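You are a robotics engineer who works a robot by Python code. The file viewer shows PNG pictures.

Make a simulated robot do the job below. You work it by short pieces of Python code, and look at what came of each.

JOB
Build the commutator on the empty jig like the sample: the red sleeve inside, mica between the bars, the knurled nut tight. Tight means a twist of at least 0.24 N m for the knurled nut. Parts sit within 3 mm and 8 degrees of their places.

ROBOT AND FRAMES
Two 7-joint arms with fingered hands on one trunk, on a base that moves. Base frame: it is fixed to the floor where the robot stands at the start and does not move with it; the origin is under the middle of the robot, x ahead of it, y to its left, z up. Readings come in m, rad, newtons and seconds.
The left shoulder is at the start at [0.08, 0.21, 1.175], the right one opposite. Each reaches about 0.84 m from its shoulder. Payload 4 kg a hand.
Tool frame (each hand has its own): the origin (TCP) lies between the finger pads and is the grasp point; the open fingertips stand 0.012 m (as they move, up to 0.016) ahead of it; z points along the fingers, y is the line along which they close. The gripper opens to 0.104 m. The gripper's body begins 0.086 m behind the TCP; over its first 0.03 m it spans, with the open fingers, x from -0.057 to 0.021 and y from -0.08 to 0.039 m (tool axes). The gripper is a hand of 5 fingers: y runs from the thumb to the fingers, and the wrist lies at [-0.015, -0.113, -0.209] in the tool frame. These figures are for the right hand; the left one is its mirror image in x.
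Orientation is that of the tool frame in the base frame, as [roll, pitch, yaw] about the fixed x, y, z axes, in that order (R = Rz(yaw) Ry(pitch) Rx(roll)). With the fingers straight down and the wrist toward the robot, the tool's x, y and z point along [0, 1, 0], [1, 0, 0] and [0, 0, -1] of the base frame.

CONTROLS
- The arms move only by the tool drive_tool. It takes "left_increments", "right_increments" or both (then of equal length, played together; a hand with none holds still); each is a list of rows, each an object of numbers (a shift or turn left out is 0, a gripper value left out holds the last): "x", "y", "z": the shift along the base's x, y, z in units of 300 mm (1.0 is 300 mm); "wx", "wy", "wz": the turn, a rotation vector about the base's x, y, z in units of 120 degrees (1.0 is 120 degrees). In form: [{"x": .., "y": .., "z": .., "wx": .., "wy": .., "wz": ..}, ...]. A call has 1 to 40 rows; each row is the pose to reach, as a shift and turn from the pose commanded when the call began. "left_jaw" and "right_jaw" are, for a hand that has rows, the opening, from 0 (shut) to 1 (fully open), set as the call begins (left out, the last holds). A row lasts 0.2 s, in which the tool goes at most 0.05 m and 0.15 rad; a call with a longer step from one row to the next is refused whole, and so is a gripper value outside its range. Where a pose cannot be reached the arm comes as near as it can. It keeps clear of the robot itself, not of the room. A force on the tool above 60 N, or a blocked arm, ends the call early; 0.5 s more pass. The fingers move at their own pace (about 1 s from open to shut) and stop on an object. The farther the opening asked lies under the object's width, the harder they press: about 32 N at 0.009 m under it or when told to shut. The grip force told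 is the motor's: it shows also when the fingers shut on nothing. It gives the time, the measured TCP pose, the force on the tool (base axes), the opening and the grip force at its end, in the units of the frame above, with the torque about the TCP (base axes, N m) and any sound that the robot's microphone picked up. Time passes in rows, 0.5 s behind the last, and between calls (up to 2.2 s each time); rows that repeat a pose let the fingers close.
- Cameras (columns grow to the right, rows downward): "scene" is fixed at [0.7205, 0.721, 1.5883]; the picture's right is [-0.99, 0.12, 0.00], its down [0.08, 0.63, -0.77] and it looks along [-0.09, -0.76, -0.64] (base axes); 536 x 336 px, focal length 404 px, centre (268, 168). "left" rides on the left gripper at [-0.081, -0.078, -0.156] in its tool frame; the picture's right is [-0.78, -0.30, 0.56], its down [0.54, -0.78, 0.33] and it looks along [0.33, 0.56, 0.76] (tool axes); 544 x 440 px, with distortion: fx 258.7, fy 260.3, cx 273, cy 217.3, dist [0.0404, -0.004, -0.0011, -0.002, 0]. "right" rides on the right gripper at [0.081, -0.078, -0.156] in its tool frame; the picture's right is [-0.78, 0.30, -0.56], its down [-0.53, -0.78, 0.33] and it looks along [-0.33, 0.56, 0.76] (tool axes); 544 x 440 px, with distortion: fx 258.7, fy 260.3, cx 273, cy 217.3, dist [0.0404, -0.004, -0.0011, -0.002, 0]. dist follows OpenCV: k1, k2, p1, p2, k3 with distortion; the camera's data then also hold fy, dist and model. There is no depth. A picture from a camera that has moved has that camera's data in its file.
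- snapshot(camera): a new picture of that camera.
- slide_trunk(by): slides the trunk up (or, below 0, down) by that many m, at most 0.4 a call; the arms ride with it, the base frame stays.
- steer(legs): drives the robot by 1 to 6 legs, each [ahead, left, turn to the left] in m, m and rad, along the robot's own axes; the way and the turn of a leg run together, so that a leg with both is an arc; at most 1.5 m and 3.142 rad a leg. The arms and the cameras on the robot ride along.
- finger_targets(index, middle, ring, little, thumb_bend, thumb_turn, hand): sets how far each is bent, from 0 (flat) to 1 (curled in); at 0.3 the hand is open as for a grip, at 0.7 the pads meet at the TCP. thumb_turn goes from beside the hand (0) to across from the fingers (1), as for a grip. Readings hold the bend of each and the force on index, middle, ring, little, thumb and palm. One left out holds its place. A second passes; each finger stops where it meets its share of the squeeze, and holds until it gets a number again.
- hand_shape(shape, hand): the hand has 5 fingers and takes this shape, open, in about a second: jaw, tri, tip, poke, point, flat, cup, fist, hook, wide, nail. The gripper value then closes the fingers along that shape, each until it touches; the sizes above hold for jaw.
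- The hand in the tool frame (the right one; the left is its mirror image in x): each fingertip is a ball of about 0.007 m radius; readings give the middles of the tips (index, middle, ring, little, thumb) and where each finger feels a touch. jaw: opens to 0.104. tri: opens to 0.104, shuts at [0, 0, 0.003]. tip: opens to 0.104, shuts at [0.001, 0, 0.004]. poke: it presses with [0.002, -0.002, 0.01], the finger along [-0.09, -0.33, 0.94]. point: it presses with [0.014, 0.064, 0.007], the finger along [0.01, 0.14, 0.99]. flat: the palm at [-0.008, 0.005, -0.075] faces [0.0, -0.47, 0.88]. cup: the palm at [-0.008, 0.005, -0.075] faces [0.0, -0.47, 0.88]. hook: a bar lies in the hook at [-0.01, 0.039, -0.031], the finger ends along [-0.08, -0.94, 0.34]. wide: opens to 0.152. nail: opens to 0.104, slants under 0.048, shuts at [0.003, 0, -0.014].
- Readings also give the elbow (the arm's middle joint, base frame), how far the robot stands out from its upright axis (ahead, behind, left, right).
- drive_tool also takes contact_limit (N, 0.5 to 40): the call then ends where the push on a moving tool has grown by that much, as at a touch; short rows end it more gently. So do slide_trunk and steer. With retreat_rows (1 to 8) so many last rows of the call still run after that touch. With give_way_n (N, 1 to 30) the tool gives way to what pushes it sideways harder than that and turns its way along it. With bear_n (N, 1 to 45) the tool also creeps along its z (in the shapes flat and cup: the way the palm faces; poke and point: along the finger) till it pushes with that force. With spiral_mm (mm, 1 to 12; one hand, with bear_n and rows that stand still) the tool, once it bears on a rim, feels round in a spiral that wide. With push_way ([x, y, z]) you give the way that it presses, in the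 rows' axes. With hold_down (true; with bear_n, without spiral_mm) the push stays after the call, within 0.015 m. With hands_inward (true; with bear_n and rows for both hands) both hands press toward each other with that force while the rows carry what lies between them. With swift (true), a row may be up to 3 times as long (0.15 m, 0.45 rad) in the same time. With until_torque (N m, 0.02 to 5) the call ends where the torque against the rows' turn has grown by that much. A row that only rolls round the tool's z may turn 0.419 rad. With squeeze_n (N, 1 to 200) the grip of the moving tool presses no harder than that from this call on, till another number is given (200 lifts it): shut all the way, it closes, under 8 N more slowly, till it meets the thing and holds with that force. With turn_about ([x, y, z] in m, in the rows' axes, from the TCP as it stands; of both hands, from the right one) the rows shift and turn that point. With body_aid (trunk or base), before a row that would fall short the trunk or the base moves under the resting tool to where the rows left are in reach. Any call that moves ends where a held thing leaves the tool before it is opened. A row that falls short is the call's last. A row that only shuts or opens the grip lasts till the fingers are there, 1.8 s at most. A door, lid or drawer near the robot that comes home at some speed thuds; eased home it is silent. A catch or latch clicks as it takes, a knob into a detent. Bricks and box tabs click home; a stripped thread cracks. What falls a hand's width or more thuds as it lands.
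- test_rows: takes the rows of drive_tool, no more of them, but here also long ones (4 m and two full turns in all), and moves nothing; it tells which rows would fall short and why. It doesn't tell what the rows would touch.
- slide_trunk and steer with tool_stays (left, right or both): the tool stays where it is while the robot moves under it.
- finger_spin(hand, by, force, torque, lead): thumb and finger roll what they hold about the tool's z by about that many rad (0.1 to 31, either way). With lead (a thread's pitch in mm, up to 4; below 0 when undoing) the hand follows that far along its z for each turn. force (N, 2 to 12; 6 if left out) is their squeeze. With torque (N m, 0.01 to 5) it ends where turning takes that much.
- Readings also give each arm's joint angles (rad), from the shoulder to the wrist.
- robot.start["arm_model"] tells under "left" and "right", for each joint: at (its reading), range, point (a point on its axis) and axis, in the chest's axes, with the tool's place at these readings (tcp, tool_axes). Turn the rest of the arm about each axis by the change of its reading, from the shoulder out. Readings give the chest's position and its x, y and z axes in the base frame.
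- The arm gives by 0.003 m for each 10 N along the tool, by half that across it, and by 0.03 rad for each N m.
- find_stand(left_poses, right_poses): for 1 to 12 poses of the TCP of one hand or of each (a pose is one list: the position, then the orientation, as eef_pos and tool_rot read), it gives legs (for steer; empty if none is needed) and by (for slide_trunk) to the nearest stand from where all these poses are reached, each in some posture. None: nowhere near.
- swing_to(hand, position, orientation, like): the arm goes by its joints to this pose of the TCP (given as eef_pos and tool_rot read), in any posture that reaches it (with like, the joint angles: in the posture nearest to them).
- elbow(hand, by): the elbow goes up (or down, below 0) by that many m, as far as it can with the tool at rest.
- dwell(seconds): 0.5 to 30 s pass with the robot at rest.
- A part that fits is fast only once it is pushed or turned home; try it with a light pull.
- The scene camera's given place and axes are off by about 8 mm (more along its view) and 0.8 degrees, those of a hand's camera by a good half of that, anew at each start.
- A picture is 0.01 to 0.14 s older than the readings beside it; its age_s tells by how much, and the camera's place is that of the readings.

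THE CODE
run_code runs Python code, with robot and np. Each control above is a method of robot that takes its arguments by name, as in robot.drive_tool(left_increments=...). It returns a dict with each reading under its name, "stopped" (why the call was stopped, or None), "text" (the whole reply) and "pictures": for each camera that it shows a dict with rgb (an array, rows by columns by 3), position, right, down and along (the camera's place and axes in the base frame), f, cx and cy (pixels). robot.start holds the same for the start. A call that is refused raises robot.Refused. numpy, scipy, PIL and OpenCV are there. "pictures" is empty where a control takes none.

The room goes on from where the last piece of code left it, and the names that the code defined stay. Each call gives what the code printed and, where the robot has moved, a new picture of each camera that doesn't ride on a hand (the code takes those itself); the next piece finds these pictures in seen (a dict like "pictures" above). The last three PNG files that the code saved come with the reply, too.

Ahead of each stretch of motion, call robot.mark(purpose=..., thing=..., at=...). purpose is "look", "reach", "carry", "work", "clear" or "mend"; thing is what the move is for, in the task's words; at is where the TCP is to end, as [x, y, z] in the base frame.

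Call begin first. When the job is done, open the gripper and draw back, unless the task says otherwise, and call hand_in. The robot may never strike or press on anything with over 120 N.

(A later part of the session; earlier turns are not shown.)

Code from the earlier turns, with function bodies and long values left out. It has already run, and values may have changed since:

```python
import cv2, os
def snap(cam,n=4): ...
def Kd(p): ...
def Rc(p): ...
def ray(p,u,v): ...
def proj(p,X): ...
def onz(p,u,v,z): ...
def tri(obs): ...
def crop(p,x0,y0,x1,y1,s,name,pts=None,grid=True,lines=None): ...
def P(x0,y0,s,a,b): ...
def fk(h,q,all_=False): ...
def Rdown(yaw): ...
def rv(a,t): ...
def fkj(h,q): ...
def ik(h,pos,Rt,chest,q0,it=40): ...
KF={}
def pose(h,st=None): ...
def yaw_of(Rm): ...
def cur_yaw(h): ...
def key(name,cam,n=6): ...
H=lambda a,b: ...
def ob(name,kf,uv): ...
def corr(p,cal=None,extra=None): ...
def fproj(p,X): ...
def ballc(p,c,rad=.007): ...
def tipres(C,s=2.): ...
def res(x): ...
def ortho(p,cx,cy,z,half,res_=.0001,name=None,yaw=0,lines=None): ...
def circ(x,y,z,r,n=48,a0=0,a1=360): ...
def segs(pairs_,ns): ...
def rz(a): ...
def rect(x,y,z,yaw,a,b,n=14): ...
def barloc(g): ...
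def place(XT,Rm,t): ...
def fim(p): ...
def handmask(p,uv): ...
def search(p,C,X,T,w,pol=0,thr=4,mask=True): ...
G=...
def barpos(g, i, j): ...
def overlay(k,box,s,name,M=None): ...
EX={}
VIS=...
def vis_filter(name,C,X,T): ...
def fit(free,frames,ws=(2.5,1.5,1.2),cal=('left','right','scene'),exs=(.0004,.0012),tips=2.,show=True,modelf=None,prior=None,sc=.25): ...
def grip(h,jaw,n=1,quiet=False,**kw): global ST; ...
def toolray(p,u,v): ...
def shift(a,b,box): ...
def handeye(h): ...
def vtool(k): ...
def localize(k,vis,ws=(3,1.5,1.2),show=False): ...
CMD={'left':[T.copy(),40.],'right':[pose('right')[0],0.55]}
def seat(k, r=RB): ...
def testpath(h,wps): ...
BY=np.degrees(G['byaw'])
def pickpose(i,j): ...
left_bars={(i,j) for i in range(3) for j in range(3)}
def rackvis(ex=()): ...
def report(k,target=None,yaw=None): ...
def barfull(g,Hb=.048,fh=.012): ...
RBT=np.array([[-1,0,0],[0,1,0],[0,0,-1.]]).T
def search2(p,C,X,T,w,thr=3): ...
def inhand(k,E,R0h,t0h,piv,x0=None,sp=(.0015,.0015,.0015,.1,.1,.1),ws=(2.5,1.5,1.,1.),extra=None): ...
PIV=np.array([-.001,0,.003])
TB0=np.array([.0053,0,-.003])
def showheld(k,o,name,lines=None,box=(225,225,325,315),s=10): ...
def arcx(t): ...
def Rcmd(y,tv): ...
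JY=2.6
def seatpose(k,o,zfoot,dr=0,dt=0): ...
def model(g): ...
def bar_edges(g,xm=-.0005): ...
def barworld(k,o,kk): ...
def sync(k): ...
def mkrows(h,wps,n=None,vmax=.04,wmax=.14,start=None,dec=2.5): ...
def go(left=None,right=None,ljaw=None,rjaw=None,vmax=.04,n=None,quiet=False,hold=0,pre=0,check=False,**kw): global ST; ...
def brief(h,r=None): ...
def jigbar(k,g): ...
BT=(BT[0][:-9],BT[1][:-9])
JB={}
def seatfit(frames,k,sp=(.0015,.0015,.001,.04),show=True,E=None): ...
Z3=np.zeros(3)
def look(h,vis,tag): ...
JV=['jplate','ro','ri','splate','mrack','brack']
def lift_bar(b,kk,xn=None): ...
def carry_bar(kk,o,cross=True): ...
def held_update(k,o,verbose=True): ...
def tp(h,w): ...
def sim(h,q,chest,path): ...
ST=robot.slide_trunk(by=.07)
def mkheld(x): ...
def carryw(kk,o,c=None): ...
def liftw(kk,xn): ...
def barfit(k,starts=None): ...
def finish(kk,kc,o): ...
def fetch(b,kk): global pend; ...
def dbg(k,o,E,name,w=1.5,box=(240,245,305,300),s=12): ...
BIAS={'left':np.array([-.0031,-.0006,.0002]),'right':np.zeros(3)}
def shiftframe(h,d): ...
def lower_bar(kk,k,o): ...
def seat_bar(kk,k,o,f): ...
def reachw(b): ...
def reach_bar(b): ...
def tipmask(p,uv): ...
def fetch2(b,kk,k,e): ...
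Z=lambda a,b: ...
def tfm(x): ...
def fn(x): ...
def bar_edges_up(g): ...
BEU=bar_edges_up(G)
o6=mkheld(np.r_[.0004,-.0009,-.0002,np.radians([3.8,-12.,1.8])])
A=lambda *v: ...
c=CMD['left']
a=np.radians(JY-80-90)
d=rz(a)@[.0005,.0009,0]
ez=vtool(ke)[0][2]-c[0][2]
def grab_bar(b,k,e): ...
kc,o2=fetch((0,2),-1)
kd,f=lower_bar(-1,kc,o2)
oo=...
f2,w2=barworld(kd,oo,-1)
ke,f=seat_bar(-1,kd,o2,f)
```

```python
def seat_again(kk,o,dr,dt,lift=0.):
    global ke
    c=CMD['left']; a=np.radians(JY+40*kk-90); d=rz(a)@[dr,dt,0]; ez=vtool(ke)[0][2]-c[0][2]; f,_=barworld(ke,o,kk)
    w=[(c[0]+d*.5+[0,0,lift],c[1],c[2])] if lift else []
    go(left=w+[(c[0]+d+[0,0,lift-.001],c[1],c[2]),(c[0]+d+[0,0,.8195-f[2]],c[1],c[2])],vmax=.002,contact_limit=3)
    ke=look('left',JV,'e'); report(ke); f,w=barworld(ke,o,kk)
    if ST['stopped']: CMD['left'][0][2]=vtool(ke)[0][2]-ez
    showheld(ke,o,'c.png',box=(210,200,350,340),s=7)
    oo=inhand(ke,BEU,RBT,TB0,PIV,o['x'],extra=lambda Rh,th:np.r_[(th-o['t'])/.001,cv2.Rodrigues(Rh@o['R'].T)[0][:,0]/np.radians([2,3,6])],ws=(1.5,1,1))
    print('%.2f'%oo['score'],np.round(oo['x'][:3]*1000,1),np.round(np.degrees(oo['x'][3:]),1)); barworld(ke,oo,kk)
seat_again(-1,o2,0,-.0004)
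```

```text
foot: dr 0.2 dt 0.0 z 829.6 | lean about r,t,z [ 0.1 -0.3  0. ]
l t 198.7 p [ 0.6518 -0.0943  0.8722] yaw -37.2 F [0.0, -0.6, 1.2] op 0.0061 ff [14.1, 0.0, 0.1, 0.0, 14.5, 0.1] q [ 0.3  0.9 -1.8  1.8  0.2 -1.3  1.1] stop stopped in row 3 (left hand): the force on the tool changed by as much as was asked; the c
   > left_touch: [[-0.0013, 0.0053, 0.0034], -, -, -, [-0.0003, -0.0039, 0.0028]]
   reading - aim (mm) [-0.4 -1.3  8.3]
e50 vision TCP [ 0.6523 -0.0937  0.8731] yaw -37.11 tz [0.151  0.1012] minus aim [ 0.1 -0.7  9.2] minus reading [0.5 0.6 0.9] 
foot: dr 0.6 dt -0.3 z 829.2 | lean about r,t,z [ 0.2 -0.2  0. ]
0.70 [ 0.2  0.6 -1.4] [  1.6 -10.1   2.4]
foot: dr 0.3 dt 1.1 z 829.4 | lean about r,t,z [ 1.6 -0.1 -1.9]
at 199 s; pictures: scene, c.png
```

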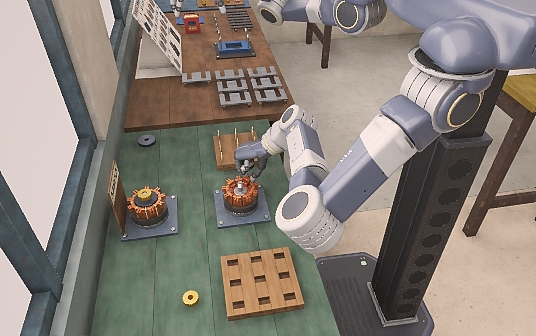

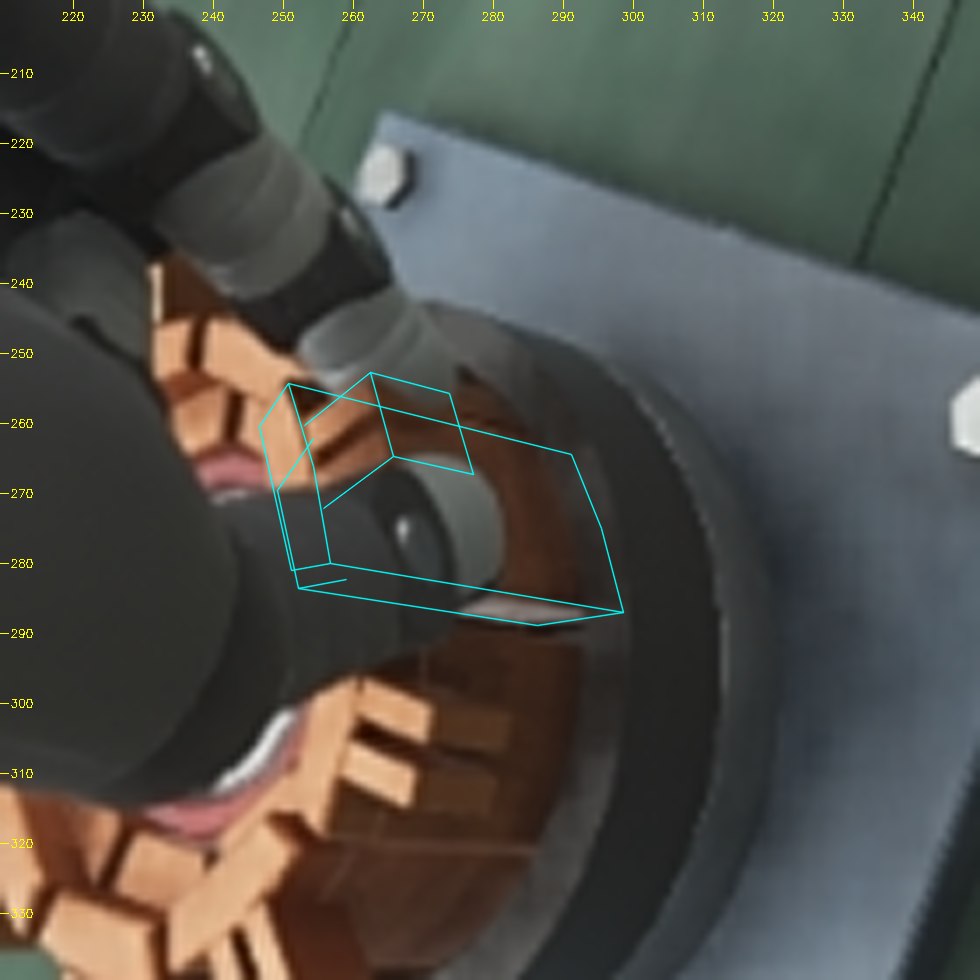

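```python
robot.mark(purpose='mend',thing='bar',at=(seat(-1)[0]+[0,0,.867]).round(4).tolist())
seat_again(-1,o2,.0002,-.0011,lift=.0025)
```

```text
foot: dr 0.6 dt -0.3 z 829.2 | lean about r,t,z [ 0.2 -0.2  0. ]
l t 200.9 p [ 0.6534 -0.0935  0.8669] yaw -37.1 F [-0.2, -0.7, 0.1] op 0.0062 ff [15.1, 0.1, 0.0, 0.0, 15.0, 0.0] q [ 0.3  0.9 -1.9  1.8  0.2 -1.3  1.1] stop stopped in row 9 (left hand): the force on the tool changed by as much as was asked; the c
   > left_touch: [[-0.0014, 0.0056, 0.0031], -, -, -, [-0.0015, -0.0036, 0.0027]]
   reading - aim (mm) [ 2.2 -1.   3. ]
e51 vision TCP [ 0.6519 -0.0929  0.8675] yaw -37.10 tz [0.1488 0.1004] minus aim [ 0.7 -0.4  3.6] minus reading [-1.5  0.6  0.6] 
foot: dr 0.2 dt -1.2 z 823.6 | lean about r,t,z [ 0.1 -0.4  0. ]
0.70 [-0.2  0.8 -1.3] [  2.5 -10.7   2.3]
foot: dr 0.7 dt -0.2 z 823.5 | lean about r,t,z [ 0.7 -0.8 -1.8]
at 201 s; pictures: scene, c.png
```

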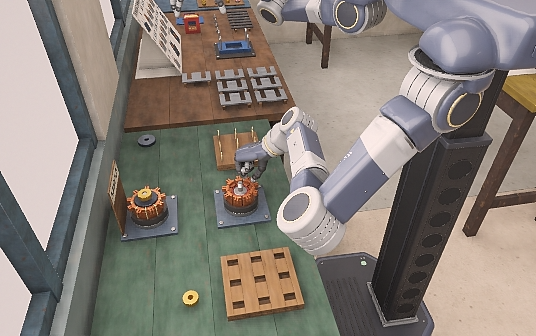

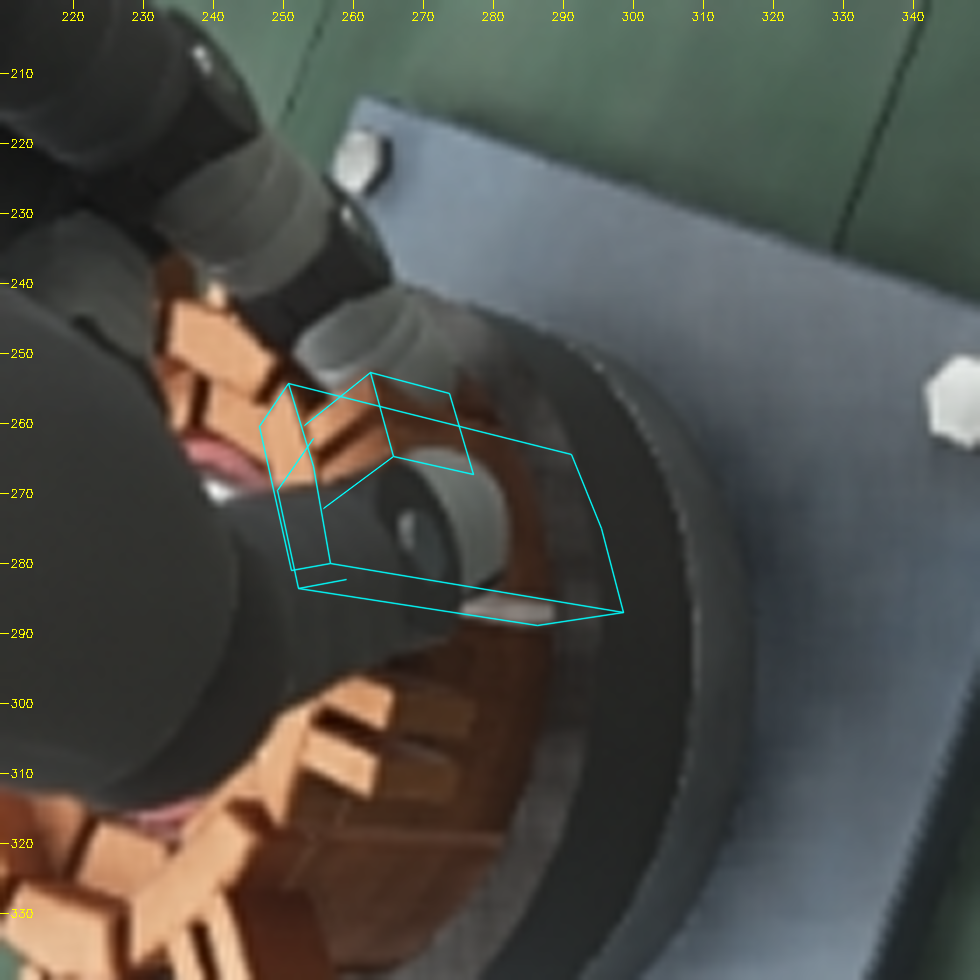

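```python
ST=robot.hand_shape(shape='tip',hand='right'); print(ST['right_fingertips'])
c=CMD['left']; CMD['right']=[pose('right')[0],0.55,np.zeros(3)]
robot.mark(purpose='clear',thing='bar',at=[.745,.03,.945])
lw=[(c[0]+[0,0,.02],c[1],c[2],.012),(c[0]+[.004,.004,.05],c[1]+3,c[2]*.6),(np.array([.745,.03,.945]),0,Z3)]
rw=[(np.array([.70,-.32,.96]),2.6,Z3)]
go(left=lw,right=rw,ljaw=.24,rjaw=.2,pre=2,vmax=.04,check=True)
kL=look('left',JV+['stud','sno'],'v'); report(kL)
kR=look('right',['mrack','jplate','splate','do','ro','sno'],'v'); report(kR)
for kk in range(-5,4): seatfit([kL],kk)
C=corr(KF[kL],extra=EX[kL]); ortho(C,G['jx'],G['jy'],G['sbz'],.052,name='a.png')
crop(KF[kR],0,0,544,440,2,'b.png'); crop(KF[kR],40,190,240,400,5,'c.png'); print(ST['right_fingertips'])
```

```text
[[0.0002, 0.058, 0.0017], [-0.0086, -0.0036, -0.0427], [-0.0248, -0.008, -0.0501], [-0.0369, -0.0082, -0.0556], [-0.0001, -0.0591, 0.002]]
l t 206.3 p [0.7471 0.0287 0.9427] yaw -0.0 F [-0.2, 0.7, -0.5] op 0.0283 ff [0.1, 0.0, 0.1, 0.1, 0.0, 0.0] q [ 0.6  1.  -1.5  1.9  0.4 -1.5  1.2] stop 
   reading - aim (mm) [ 2.1 -1.3 -2.3]
r t 206.3 p [ 0.6969 -0.3184  0.9615] yaw 2.7 F [-0.1, -0.5, -0.2] op 0.0225 ff [0.0, 0.1, 0.0, 0.0, 0.0, 0.1] q [ 1.5  0.8 -1.5  2.1  0.7 -1.4  0.3] stop 
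   reading - aim (mm) [-3.1  1.6  1.5]
v52 vision TCP [0.7463 0.0298 0.9429] yaw -0.01 tz [-0.0039 -0.0094] minus aim [ 1.3 -0.2 -2.1] minus reading [-0.8  1.1  0.2] 
v53 vision TCP [ 0.698  -0.3173  0.9608] yaw 2.74 tz [-0.004  0.002] minus aim [-2.   2.7  0.8] minus reading [ 1.1  1.1 -0.7] 
seat -5 top: dr 0.6 dt -0.5 dz -0.5 turn -1.8 n 23
seat -4 top: dr 0.0 dt -0.4 dz -0.5 turn -0.0 n 25
seat -3 top: dr -1.1 dt -0.2 dz -0.5 turn 1.5 n 24
seat -2 top: dr 0.7 dt -0.5 dz -0.5 turn 0.4 n 25
seat -1 top: dr -0.9 dt -0.1 dz -0.1 turn 0.4 n 17
seat 0 top: dr -0.5 dt 0.0 dz -0.1 turn 0.7 n 29
seat 1 top: dr 0.3 dt -0.1 dz -0.4 turn -1.4 n 24
seat 2 top: dr 0.1 dt 0.1 dz -0.6 turn -0.8 n 26
seat 3 top: dr 0.8 dt -0.3 dz -0.4 turn -0.2 n 22
[[0.0001, 0.0169, 0.0034], [-0.0079, -0.0034, -0.0468], [-0.0251, -0.0069, -0.0567], [-0.0368, -0.0083, -0.0622], [-0.0002, -0.0186, 0.003]]
at 206 s; pictures: scene, a.png, b.png, c.png
```

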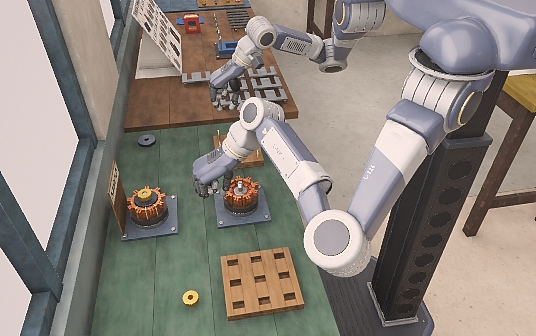

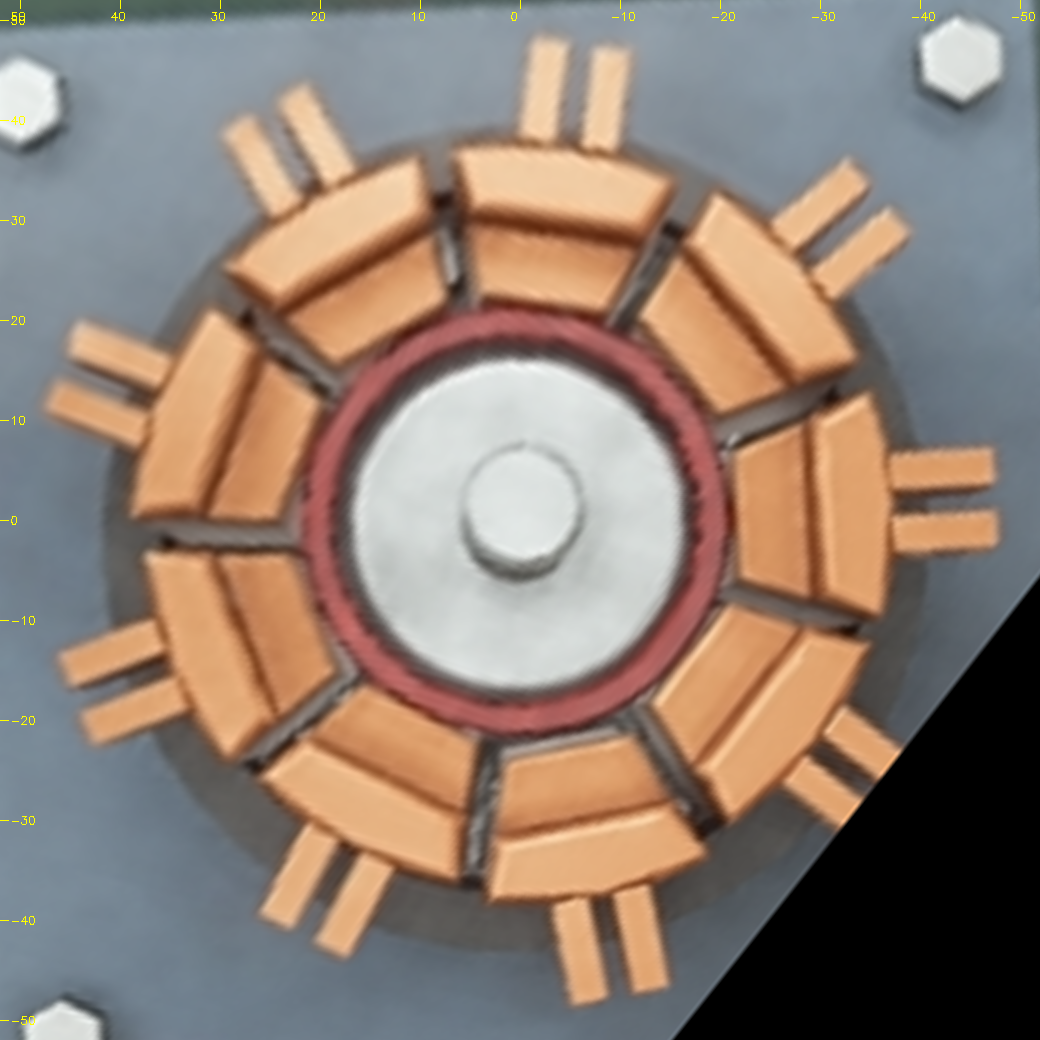

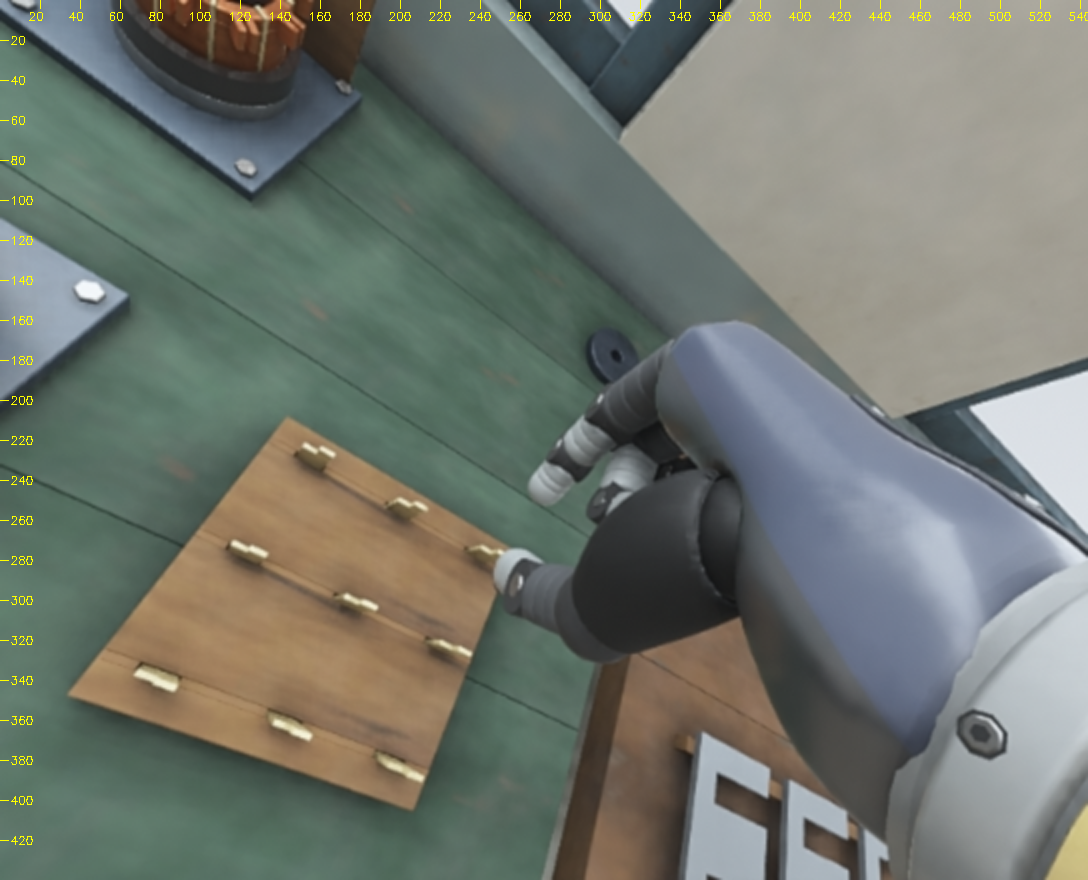

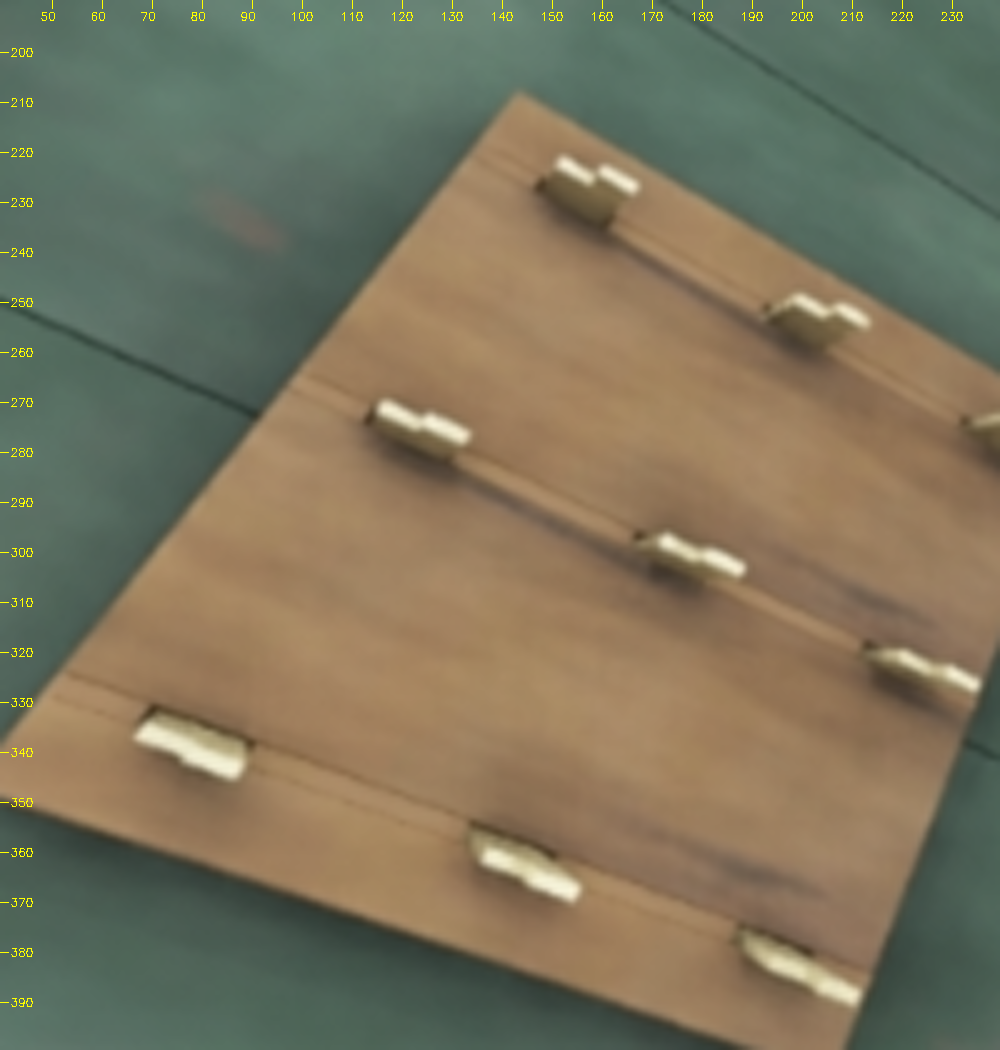

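```python
model4=model
G.update(mt=.0012,mtw=.0075,mw=.015,msd=.008,mtz=.852,m0x=0.,m0y=-.0075,mpx=.055,mpy=.055,smr=.0378,smz=.871)
def micatop(g,step=True):
    A=lambda *v:np.array(v,float); t=g['mt']; a=-g['mtw']; b=-g['mw']; d=-g['msd']
    E=[(A(a,-t,0),A(0,-t,0)),(A(0,-t,0),A(0,t,0)),(A(0,t,0),A(a,t,0)),(A(a,t,0),A(a,-t,0))]; n=[5,2,5,1]
    if step: E+=[(A(b,-t,d),A(a-.002,-t,d)),(A(a-.002,t,d),A(b,t,d)),(A(b,t,d),A(b,-t,d))]; n+=[4,4,2]
    return segs(E,n)
def micapos(g,i,j): return np.array([g['mx'],g['my'],g['mtz']])+rz(g['myaw'])@[g['m0x']+(i-1)*g['mpx'],g['m0y']+(j-1)*g['mpy'],0]
def model(g):
    M=model4(g); mt=micatop(g); Rb=rz(g['myaw']-np.pi/2)
    for i in range(3):
        for j in range(3): M['m%d%d'%(i,j)]=place(mt,Rb,micapos(g,i,j))+(1,)
    mt=micatop(g,False)
    for k in range(9):
        Rb=rz(g['syaw']+np.radians(-70+40*k)); M['sm%d'%k]=place(mt,Rb,np.array([g['sx'],g['sy'],g['smz']])+Rb@[g['smr'],0,0])+(1,)
    return M
for nm,uv in (('far',[(kR,164,225.7),('R1',93,283.3),('R0',200,169)]),('near',[(kR,83,342),('R1',30,371),('R0',175.3,211.2)])):
    print(nm,tri([(corr(KF[k],extra=EX.get(k)),u,v) for k,u,v in uv]))
print(micapos(G,2,2)+[0,.00375,0],micapos(G,0,2)+[0,.00375,0])
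M=model(G); mm=['m%d%d'%(i,j) for i in range(3) for j in range(3)]
overlay(kR,(40,190,240,400),5,'c.png',M={k:M[k] for k in mm+['mrack']})
```

```text
far (array([ 0.722 , -0.2467,  0.8518]), [0.0005460455648541451, 0.0003658225559252329, 0.000895581357881516])
near (array([ 0.612 , -0.2518,  0.8521]), [0.0001759560280498555, 0.00043307449128133764, 0.0005135846405698573])
[ 0.7238 -0.2464  0.852 ] [ 0.6139 -0.2514  0.852 ]
at 206 s; pictures: c.png
```

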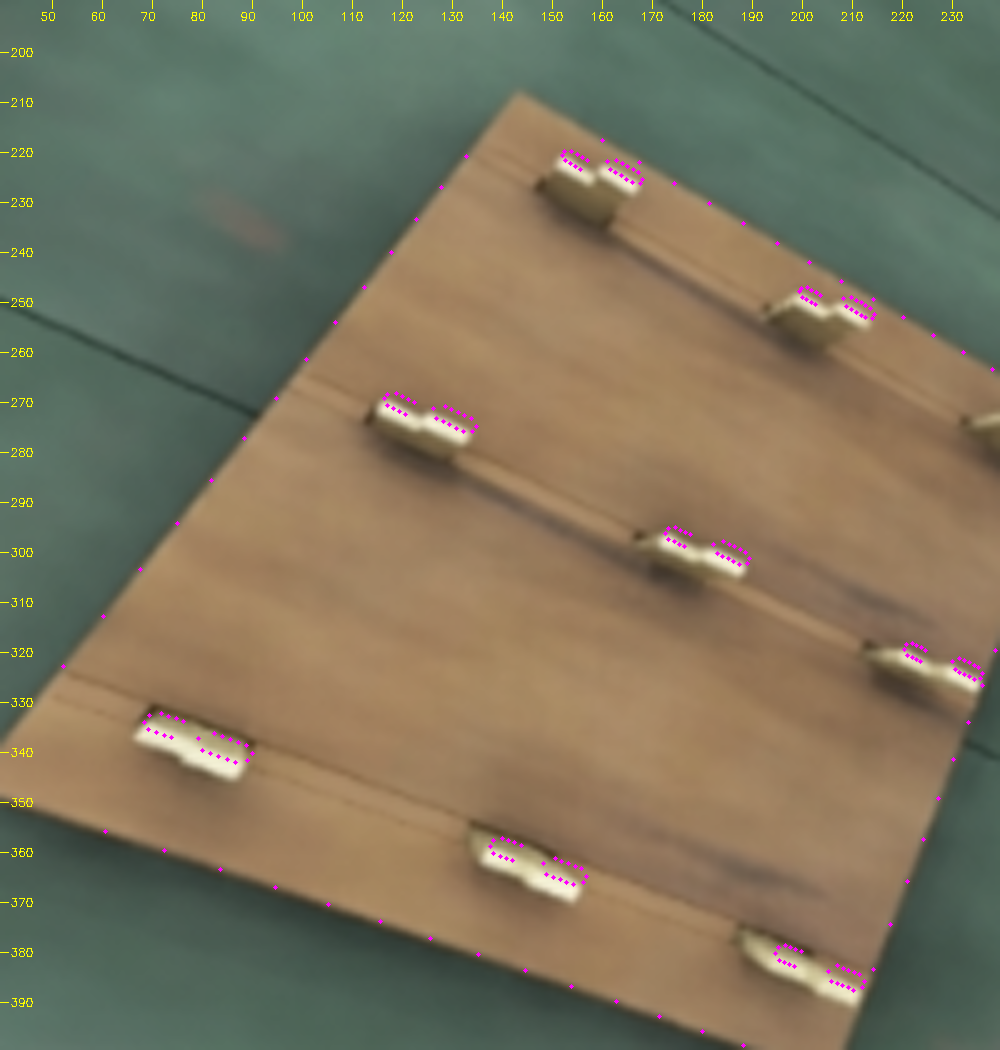

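```python
G['m0x']=-.0018
VIS[kR]=['mrack','jplate','splate','do','sri']+mm
VIS['R1']=[n for n in VIS['R1'] if n not in mm]+mm+['sm%d'%k for k in range(9)]
VIS['R0']=[n for n in VIS['R0'] if n not in mm]+mm
VIS['L7']=VIS['L7']+['sm%d'%k for k in (0,1,5,6,7,8)]; VIS['L9']=VIS['L9']+['sm%d'%k for k in (0,1,5,6,7,8)]
r=fit(['mx','my','mz','myaw','ma','mb','mt','mtw','mw','msd','mtz','m0x','m0y','mpx','mpy','smr','smz','dx','dy','dz','do'],[kR,'R0','R1','L7','L9','S0'],cal=('right',),exs=(.0009,.002),ws=(1.5,1,1))
M=model(G); overlay(kR,(50,205,230,400),5,'c.png',M={k:M[k] for k in mm+['mrack']})
p=KF[kR]; C=corr(p,extra=EX[kR]); T,Rt=vtool(kR)
crop(p,230,205,330,320,8,'a.png',lines=[ballc(C,T+Rt@t) for t in p['tips'][[0,4]]])
p=KF[kL]; C=corr(p,extra=EX[kL]); T,Rt=vtool(kL)
crop(p,215,205,315,320,8,'b.png',lines=[ballc(C,T+Rt@t) for t in p['tips'][[0,4]]])
```

```text
mx=671.26(0.22) my=-300.11(0.24) mz=821.09(0.41) myaw=2.65(0.05) ma=70.89(0.13) mb=77.68(0.14) mt=1.34(0.03) mtw=8.00(0.13) mw=15.48(0.17) msd=7.90(0.33) mtz=852.01(0.54) m0x=-1.82(0.12) m0y=-7.55(0.17) mpx=54.92(0.10) mpy=54.77(0.14) smr=38.29(0.09) smz=870.96(0.07) dx=961.85(0.63) dy=-397.28(0.62) dz=810.40(0.71) do=28.55(0.28)
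right [  2.6714   1.6369   2.7144  -8.4712   1.4793 -11.6428] [0.6433 0.5987 0.6334 1.4274 1.7207 1.3851]
v53 296 mad 0.14 [-0.36 -0.77  0.5   0.88 -1.1  -0.03]
R0 589 mad 0.20 [-0.1   0.48 -0.65 -0.43 -0.29  0.68]
R1 744 mad 0.16 [-0.04  0.2   0.3  -0.97  0.96 -1.45]
L7 497 mad 0.17 [ 0.83  0.64 -0.41  1.38  0.52  0.74]
L9 385 mad 0.16 [ 0.31 -0.2  -1.08  1.   -0.98 -0.98]
S0 432 mad 0.20 [0. 0. 0. 0. 0. 0.]
at 206 s; pictures: c.png, a.png, b.png
```

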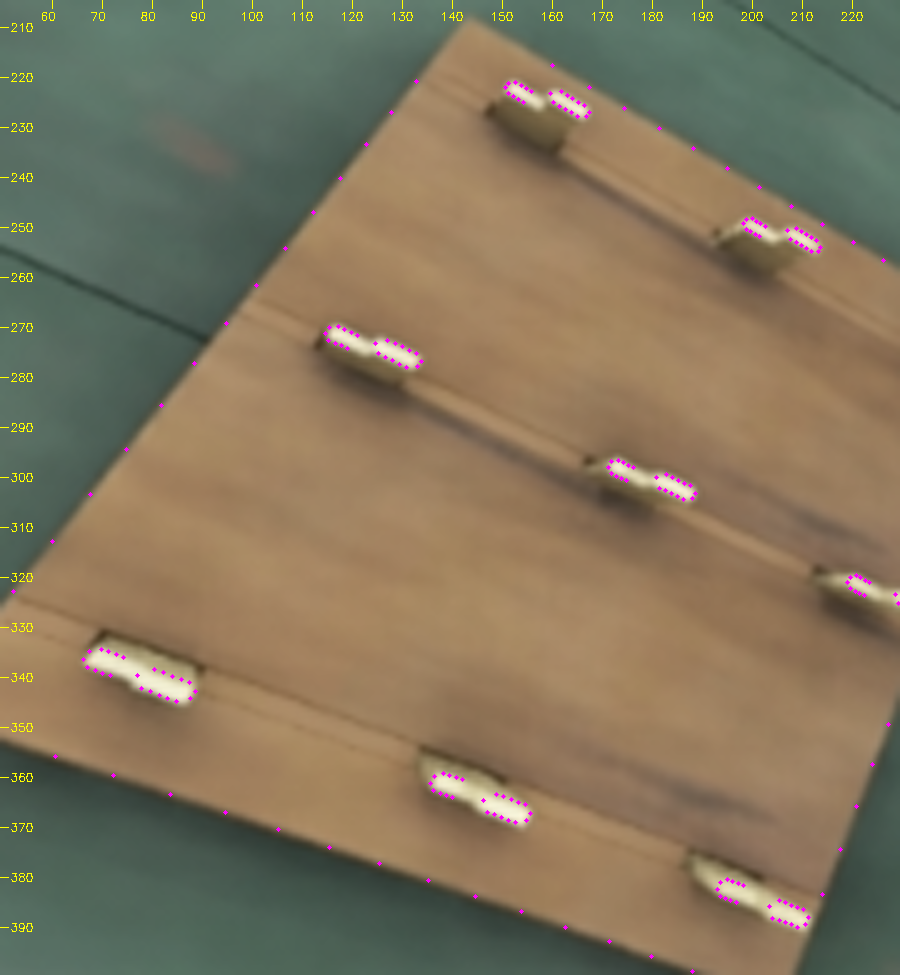

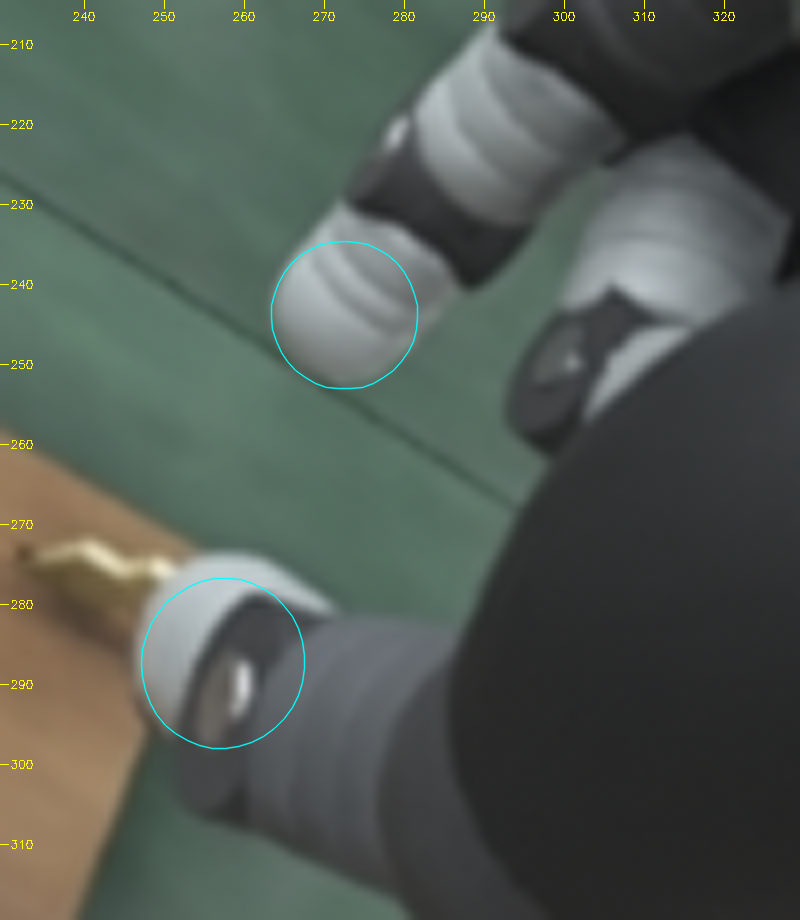

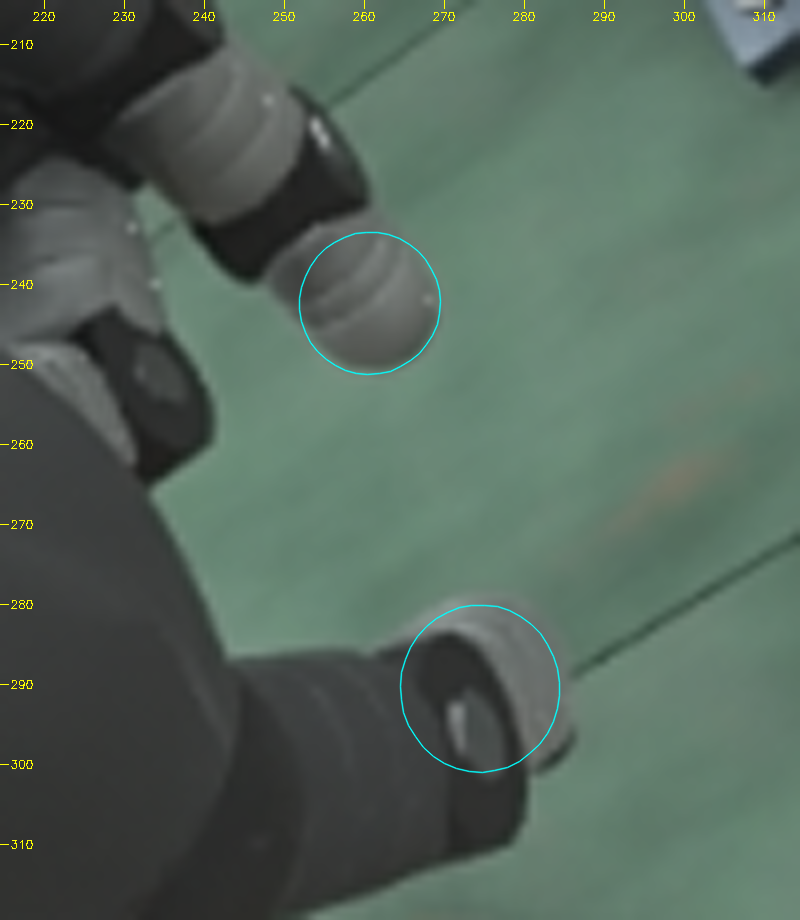

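```python
for kk in range(-5,4): seatfit([kL],kk,sp=(.0015,.0015,.0002,.04),show=False)
JB0={k:v.copy() for k,v in JB.items()}
model5=model
def model(g):
    M=model5(g)
    for k in range(-5,4):
        Rs,t0=jigbar(k,{kk:g[kk] for kk in ('jx','jy','sbz','sbr')}); x=JB[k]
        M['jb%d'%k]=place(BT,Rs@rz(x[3]),t0+Rs@x[:3])+(1,)
    return M
def wrapk(k): return (k+5)%9-5
def gapinfo(g):
    """centre line and width of the gap between seats g and g+1, in the gap's frame (r out, t)"""
    a=np.radians(JY-70+40*g); Rg=rz(a); J0=np.array([G['jx'],G['jy'],0]); tn=np.tan(np.radians(20)); sd=[]
    for k,sg in ((wrapk(g),1),(wrapk(g+1),-1)):
        Rs,t0=jigbar(k,{kk:G[kk] for kk in ('jx','jy','sbz','sbr')}); x=JB[k]
        pts=np.array([[xx,sg*(G['wb']-(G['xb']-xx)*tn),0] for xx in (G['xb'],G['xs'],G['xi'])])
        sd.append((pts@(Rs@rz(x[3])).T+t0+Rs@x[:3]-J0)@Rg)
    c=(sd[0]+sd[1])/2; w=sd[1][:,1]-sd[0][:,1]
    return c,w
for g in range(-3,6):
    c,w=gapinfo(g); print(g,'r',np.round(c[:,0]*1000,1),'t',np.round(c[:,1]*1000,2),'w',np.round(w*1000,2))
MY=np.degrees(G['myaw']); left_mica={(i,j) for i in range(3) for j in range(3)}
MXC=-.0042; MZG=.0012
def mpick(i,j): return micapos(G,i,j)+rz(G['myaw']-np.pi/2)@[MXC,0,-MZG]
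def mvis(ex=()): return ['mrack','jplate','splate','ro']+['m%d%d'%b for b in left_mica if b not in ex]
CMD['right'][0]=vtool(kR)[0].copy(); BIAS['right']=np.zeros(3); CMD['left'][0]=vtool(kL)[0].copy()
pp=mpick(1,2); print(pp)
robot.mark(purpose='reach',thing='mica',at=pp.round(4).tolist())
go(left=[(np.array([.76,.18,.975]),0),(np.array([.76,.33,.99]),0)],right=[(pp+[.003,-.006,.04],MY),(pp+[0,0,.016],MY),(pp,MY,Z3,.012)],vmax=.04,check=True)
k=look('right',mvis([(1,2)]),'q'); T,Rt=report(k,pp)
M=model(G); overlay(k,(215,220,315,320),9,'a.png',M={'m':M['m12']})
```

```text
-3 r [36.8 31.7 23.9] t [-0.01 -0.1  -0.22] w [2.21 2.3  2.42]
-2 r [37.  31.8 24. ] t [-0.52 -0.56 -0.62] w [2.91 2.91 2.91]
-1 r [36.5 31.3 23.5] t [ 0.03 -0.02 -0.1 ] w [2.27 2.24 2.2 ]
0 r [36.8 31.6 23.8] t [0.07 0.1  0.15] w [2.33 2.52 2.81]
1 r [37.3 32.1 24.3] t [-0.04  0.06  0.2 ] w [3.01 2.95 2.87]
2 r [37.6 32.5 24.7] t [0.03 0.07 0.14] w [2.46 2.41 2.33]
3 r [37.6 32.4 24.6] t [-0.46 -0.36 -0.22] w [2.85 2.99 3.21]
4 r [37.5 32.4 24.6] t [-0.51 -0.44 -0.32] w [2.97 2.79 2.52]
5 r [36.7 31.5 23.7] t [-0.45 -0.52 -0.63] w [2.36 2.25 2.08]
[ 0.6671 -0.2488  0.8508]
l t 209.3 p [0.7588 0.3279 0.9906] yaw -0.0 F [0.6, -0.3, 0.4] op 0.0283 ff [0.0, 0.0, 0.0, 0.1, 0.0, 0.0] q [ 1.4  1.2 -1.4  1.8  1.  -1.2  0.3] stop 
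   reading - aim (mm) [-1.2 -2.1  0.6]
r t 209.3 p [ 0.6676 -0.2479  0.8498] yaw 2.7 F [-0.5, 0.1, -0.6] op 0.0225 ff [0.1, 0.0, 0.0, 0.0, 0.1, 0.0] q [ 1.6  0.8 -2.1  2.   0.2 -1.1  0.7] stop 
   reading - aim (mm) [ 0.5  0.9 -1. ]
q54 vision TCP [ 0.6672 -0.25    0.8503] yaw 2.72 tz [-0.0054  0.0004] minus aim [ 0.1 -1.2 -0.5] minus reading [-0.4 -2.1  0.5] minus target [ 0.1 -1.2 -0.5]
at 209 s; pictures: scene, a.png
```

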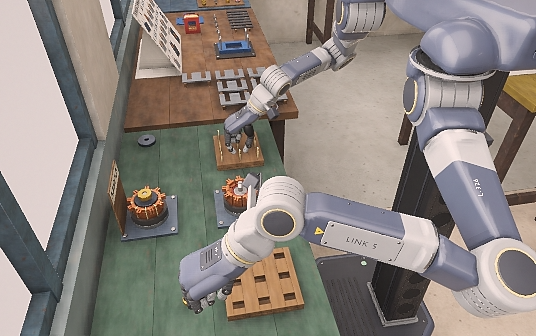

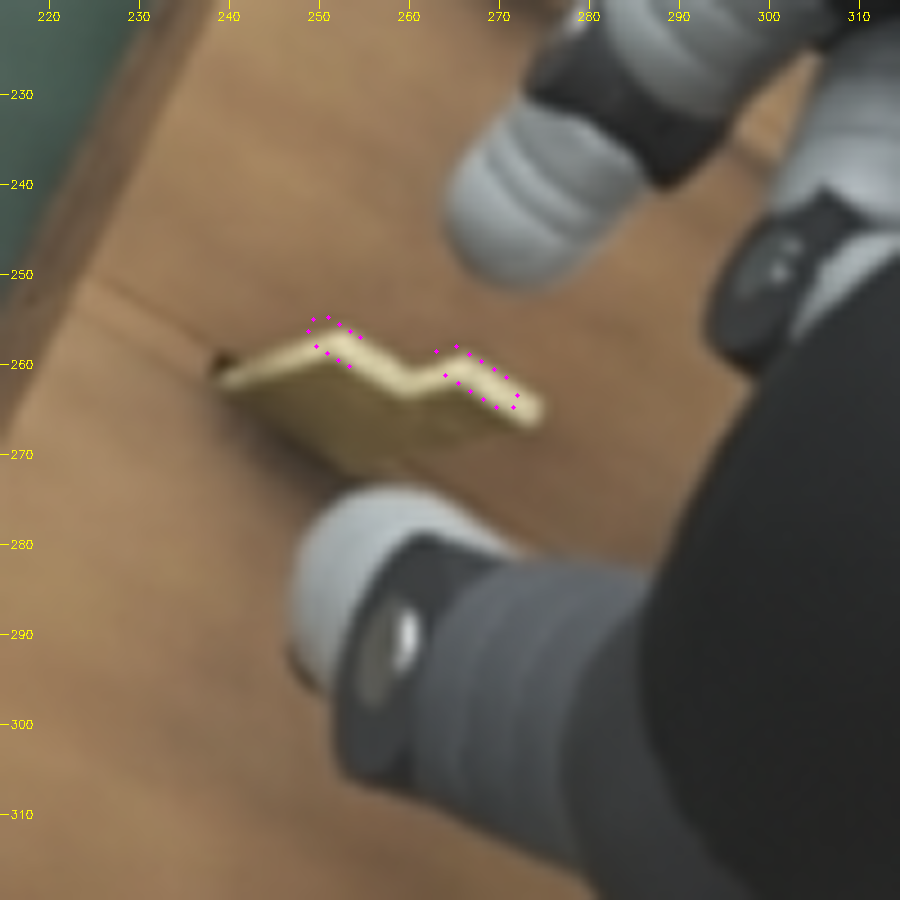

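```python
kq=k; overlay(kq,(60,60,330,440),3,'a.png',M={n:M[n] for n in VIS[kq]})
EX[kq]=np.zeros(6); VIS[kq]=['mrack','jplate','splate','ro','sri']+mm
r=fit(['mx','my','mz','myaw','ma','mb','mt','mtw','mw','msd','mtz','m0x','m0y','mpx','mpy'],[kq,kR,'R0','R1','S0'],cal=('right',),exs=(.0009,.002),ws=(2,1.2,1))
M=model(G); overlay(kq,(60,60,330,440),3,'b.png',M={n:M[n] for n in VIS[kq]}); overlay(kq,(215,220,315,320),9,'c.png',M={'m':M['m12']}); report(kq,mpick(1,2))
```

```text
mx=671.14(0.20) my=-300.02(0.22) mz=821.11(0.39) myaw=2.62(0.05) ma=70.80(0.11) mb=77.63(0.13) mt=1.43(0.03) mtw=8.08(0.17) mw=15.47(0.17) msd=7.84(0.28) mtz=850.49(0.44) m0x=-1.73(0.11) m0y=-7.81(0.17) mpx=55.11(0.09) mpy=55.00(0.13)
right [  2.2641   2.2135   2.8161  -7.5907   1.8748 -10.9783] [0.5755 0.5251 0.5285 1.2863 1.5419 1.2066]
q54 107 mad 0.23 [-0.64  0.76  0.09 -0.56 -1.02 -0.01]
v53 295 mad 0.14 [-0.49 -0.55  0.49  1.57 -0.57  0.68]
R0 602 mad 0.23 [-0.03  0.21 -0.64 -0.71 -0.23  0.26]
R1 742 mad 0.16 [ 0.15  0.04  0.12 -1.31  0.94 -1.59]
S0 432 mad 0.20 [0. 0. 0. 0. 0. 0.]
q54 vision TCP [ 0.6674 -0.2501  0.8499] yaw 2.71 tz [-0.0039  0.001 ] minus aim [ 0.4 -1.3 -0.9] minus reading [-0.2 -2.2  0.1] minus target [ 0.4 -1.3  0.6]
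at 209 s; pictures: a.png, b.png, c.png
```

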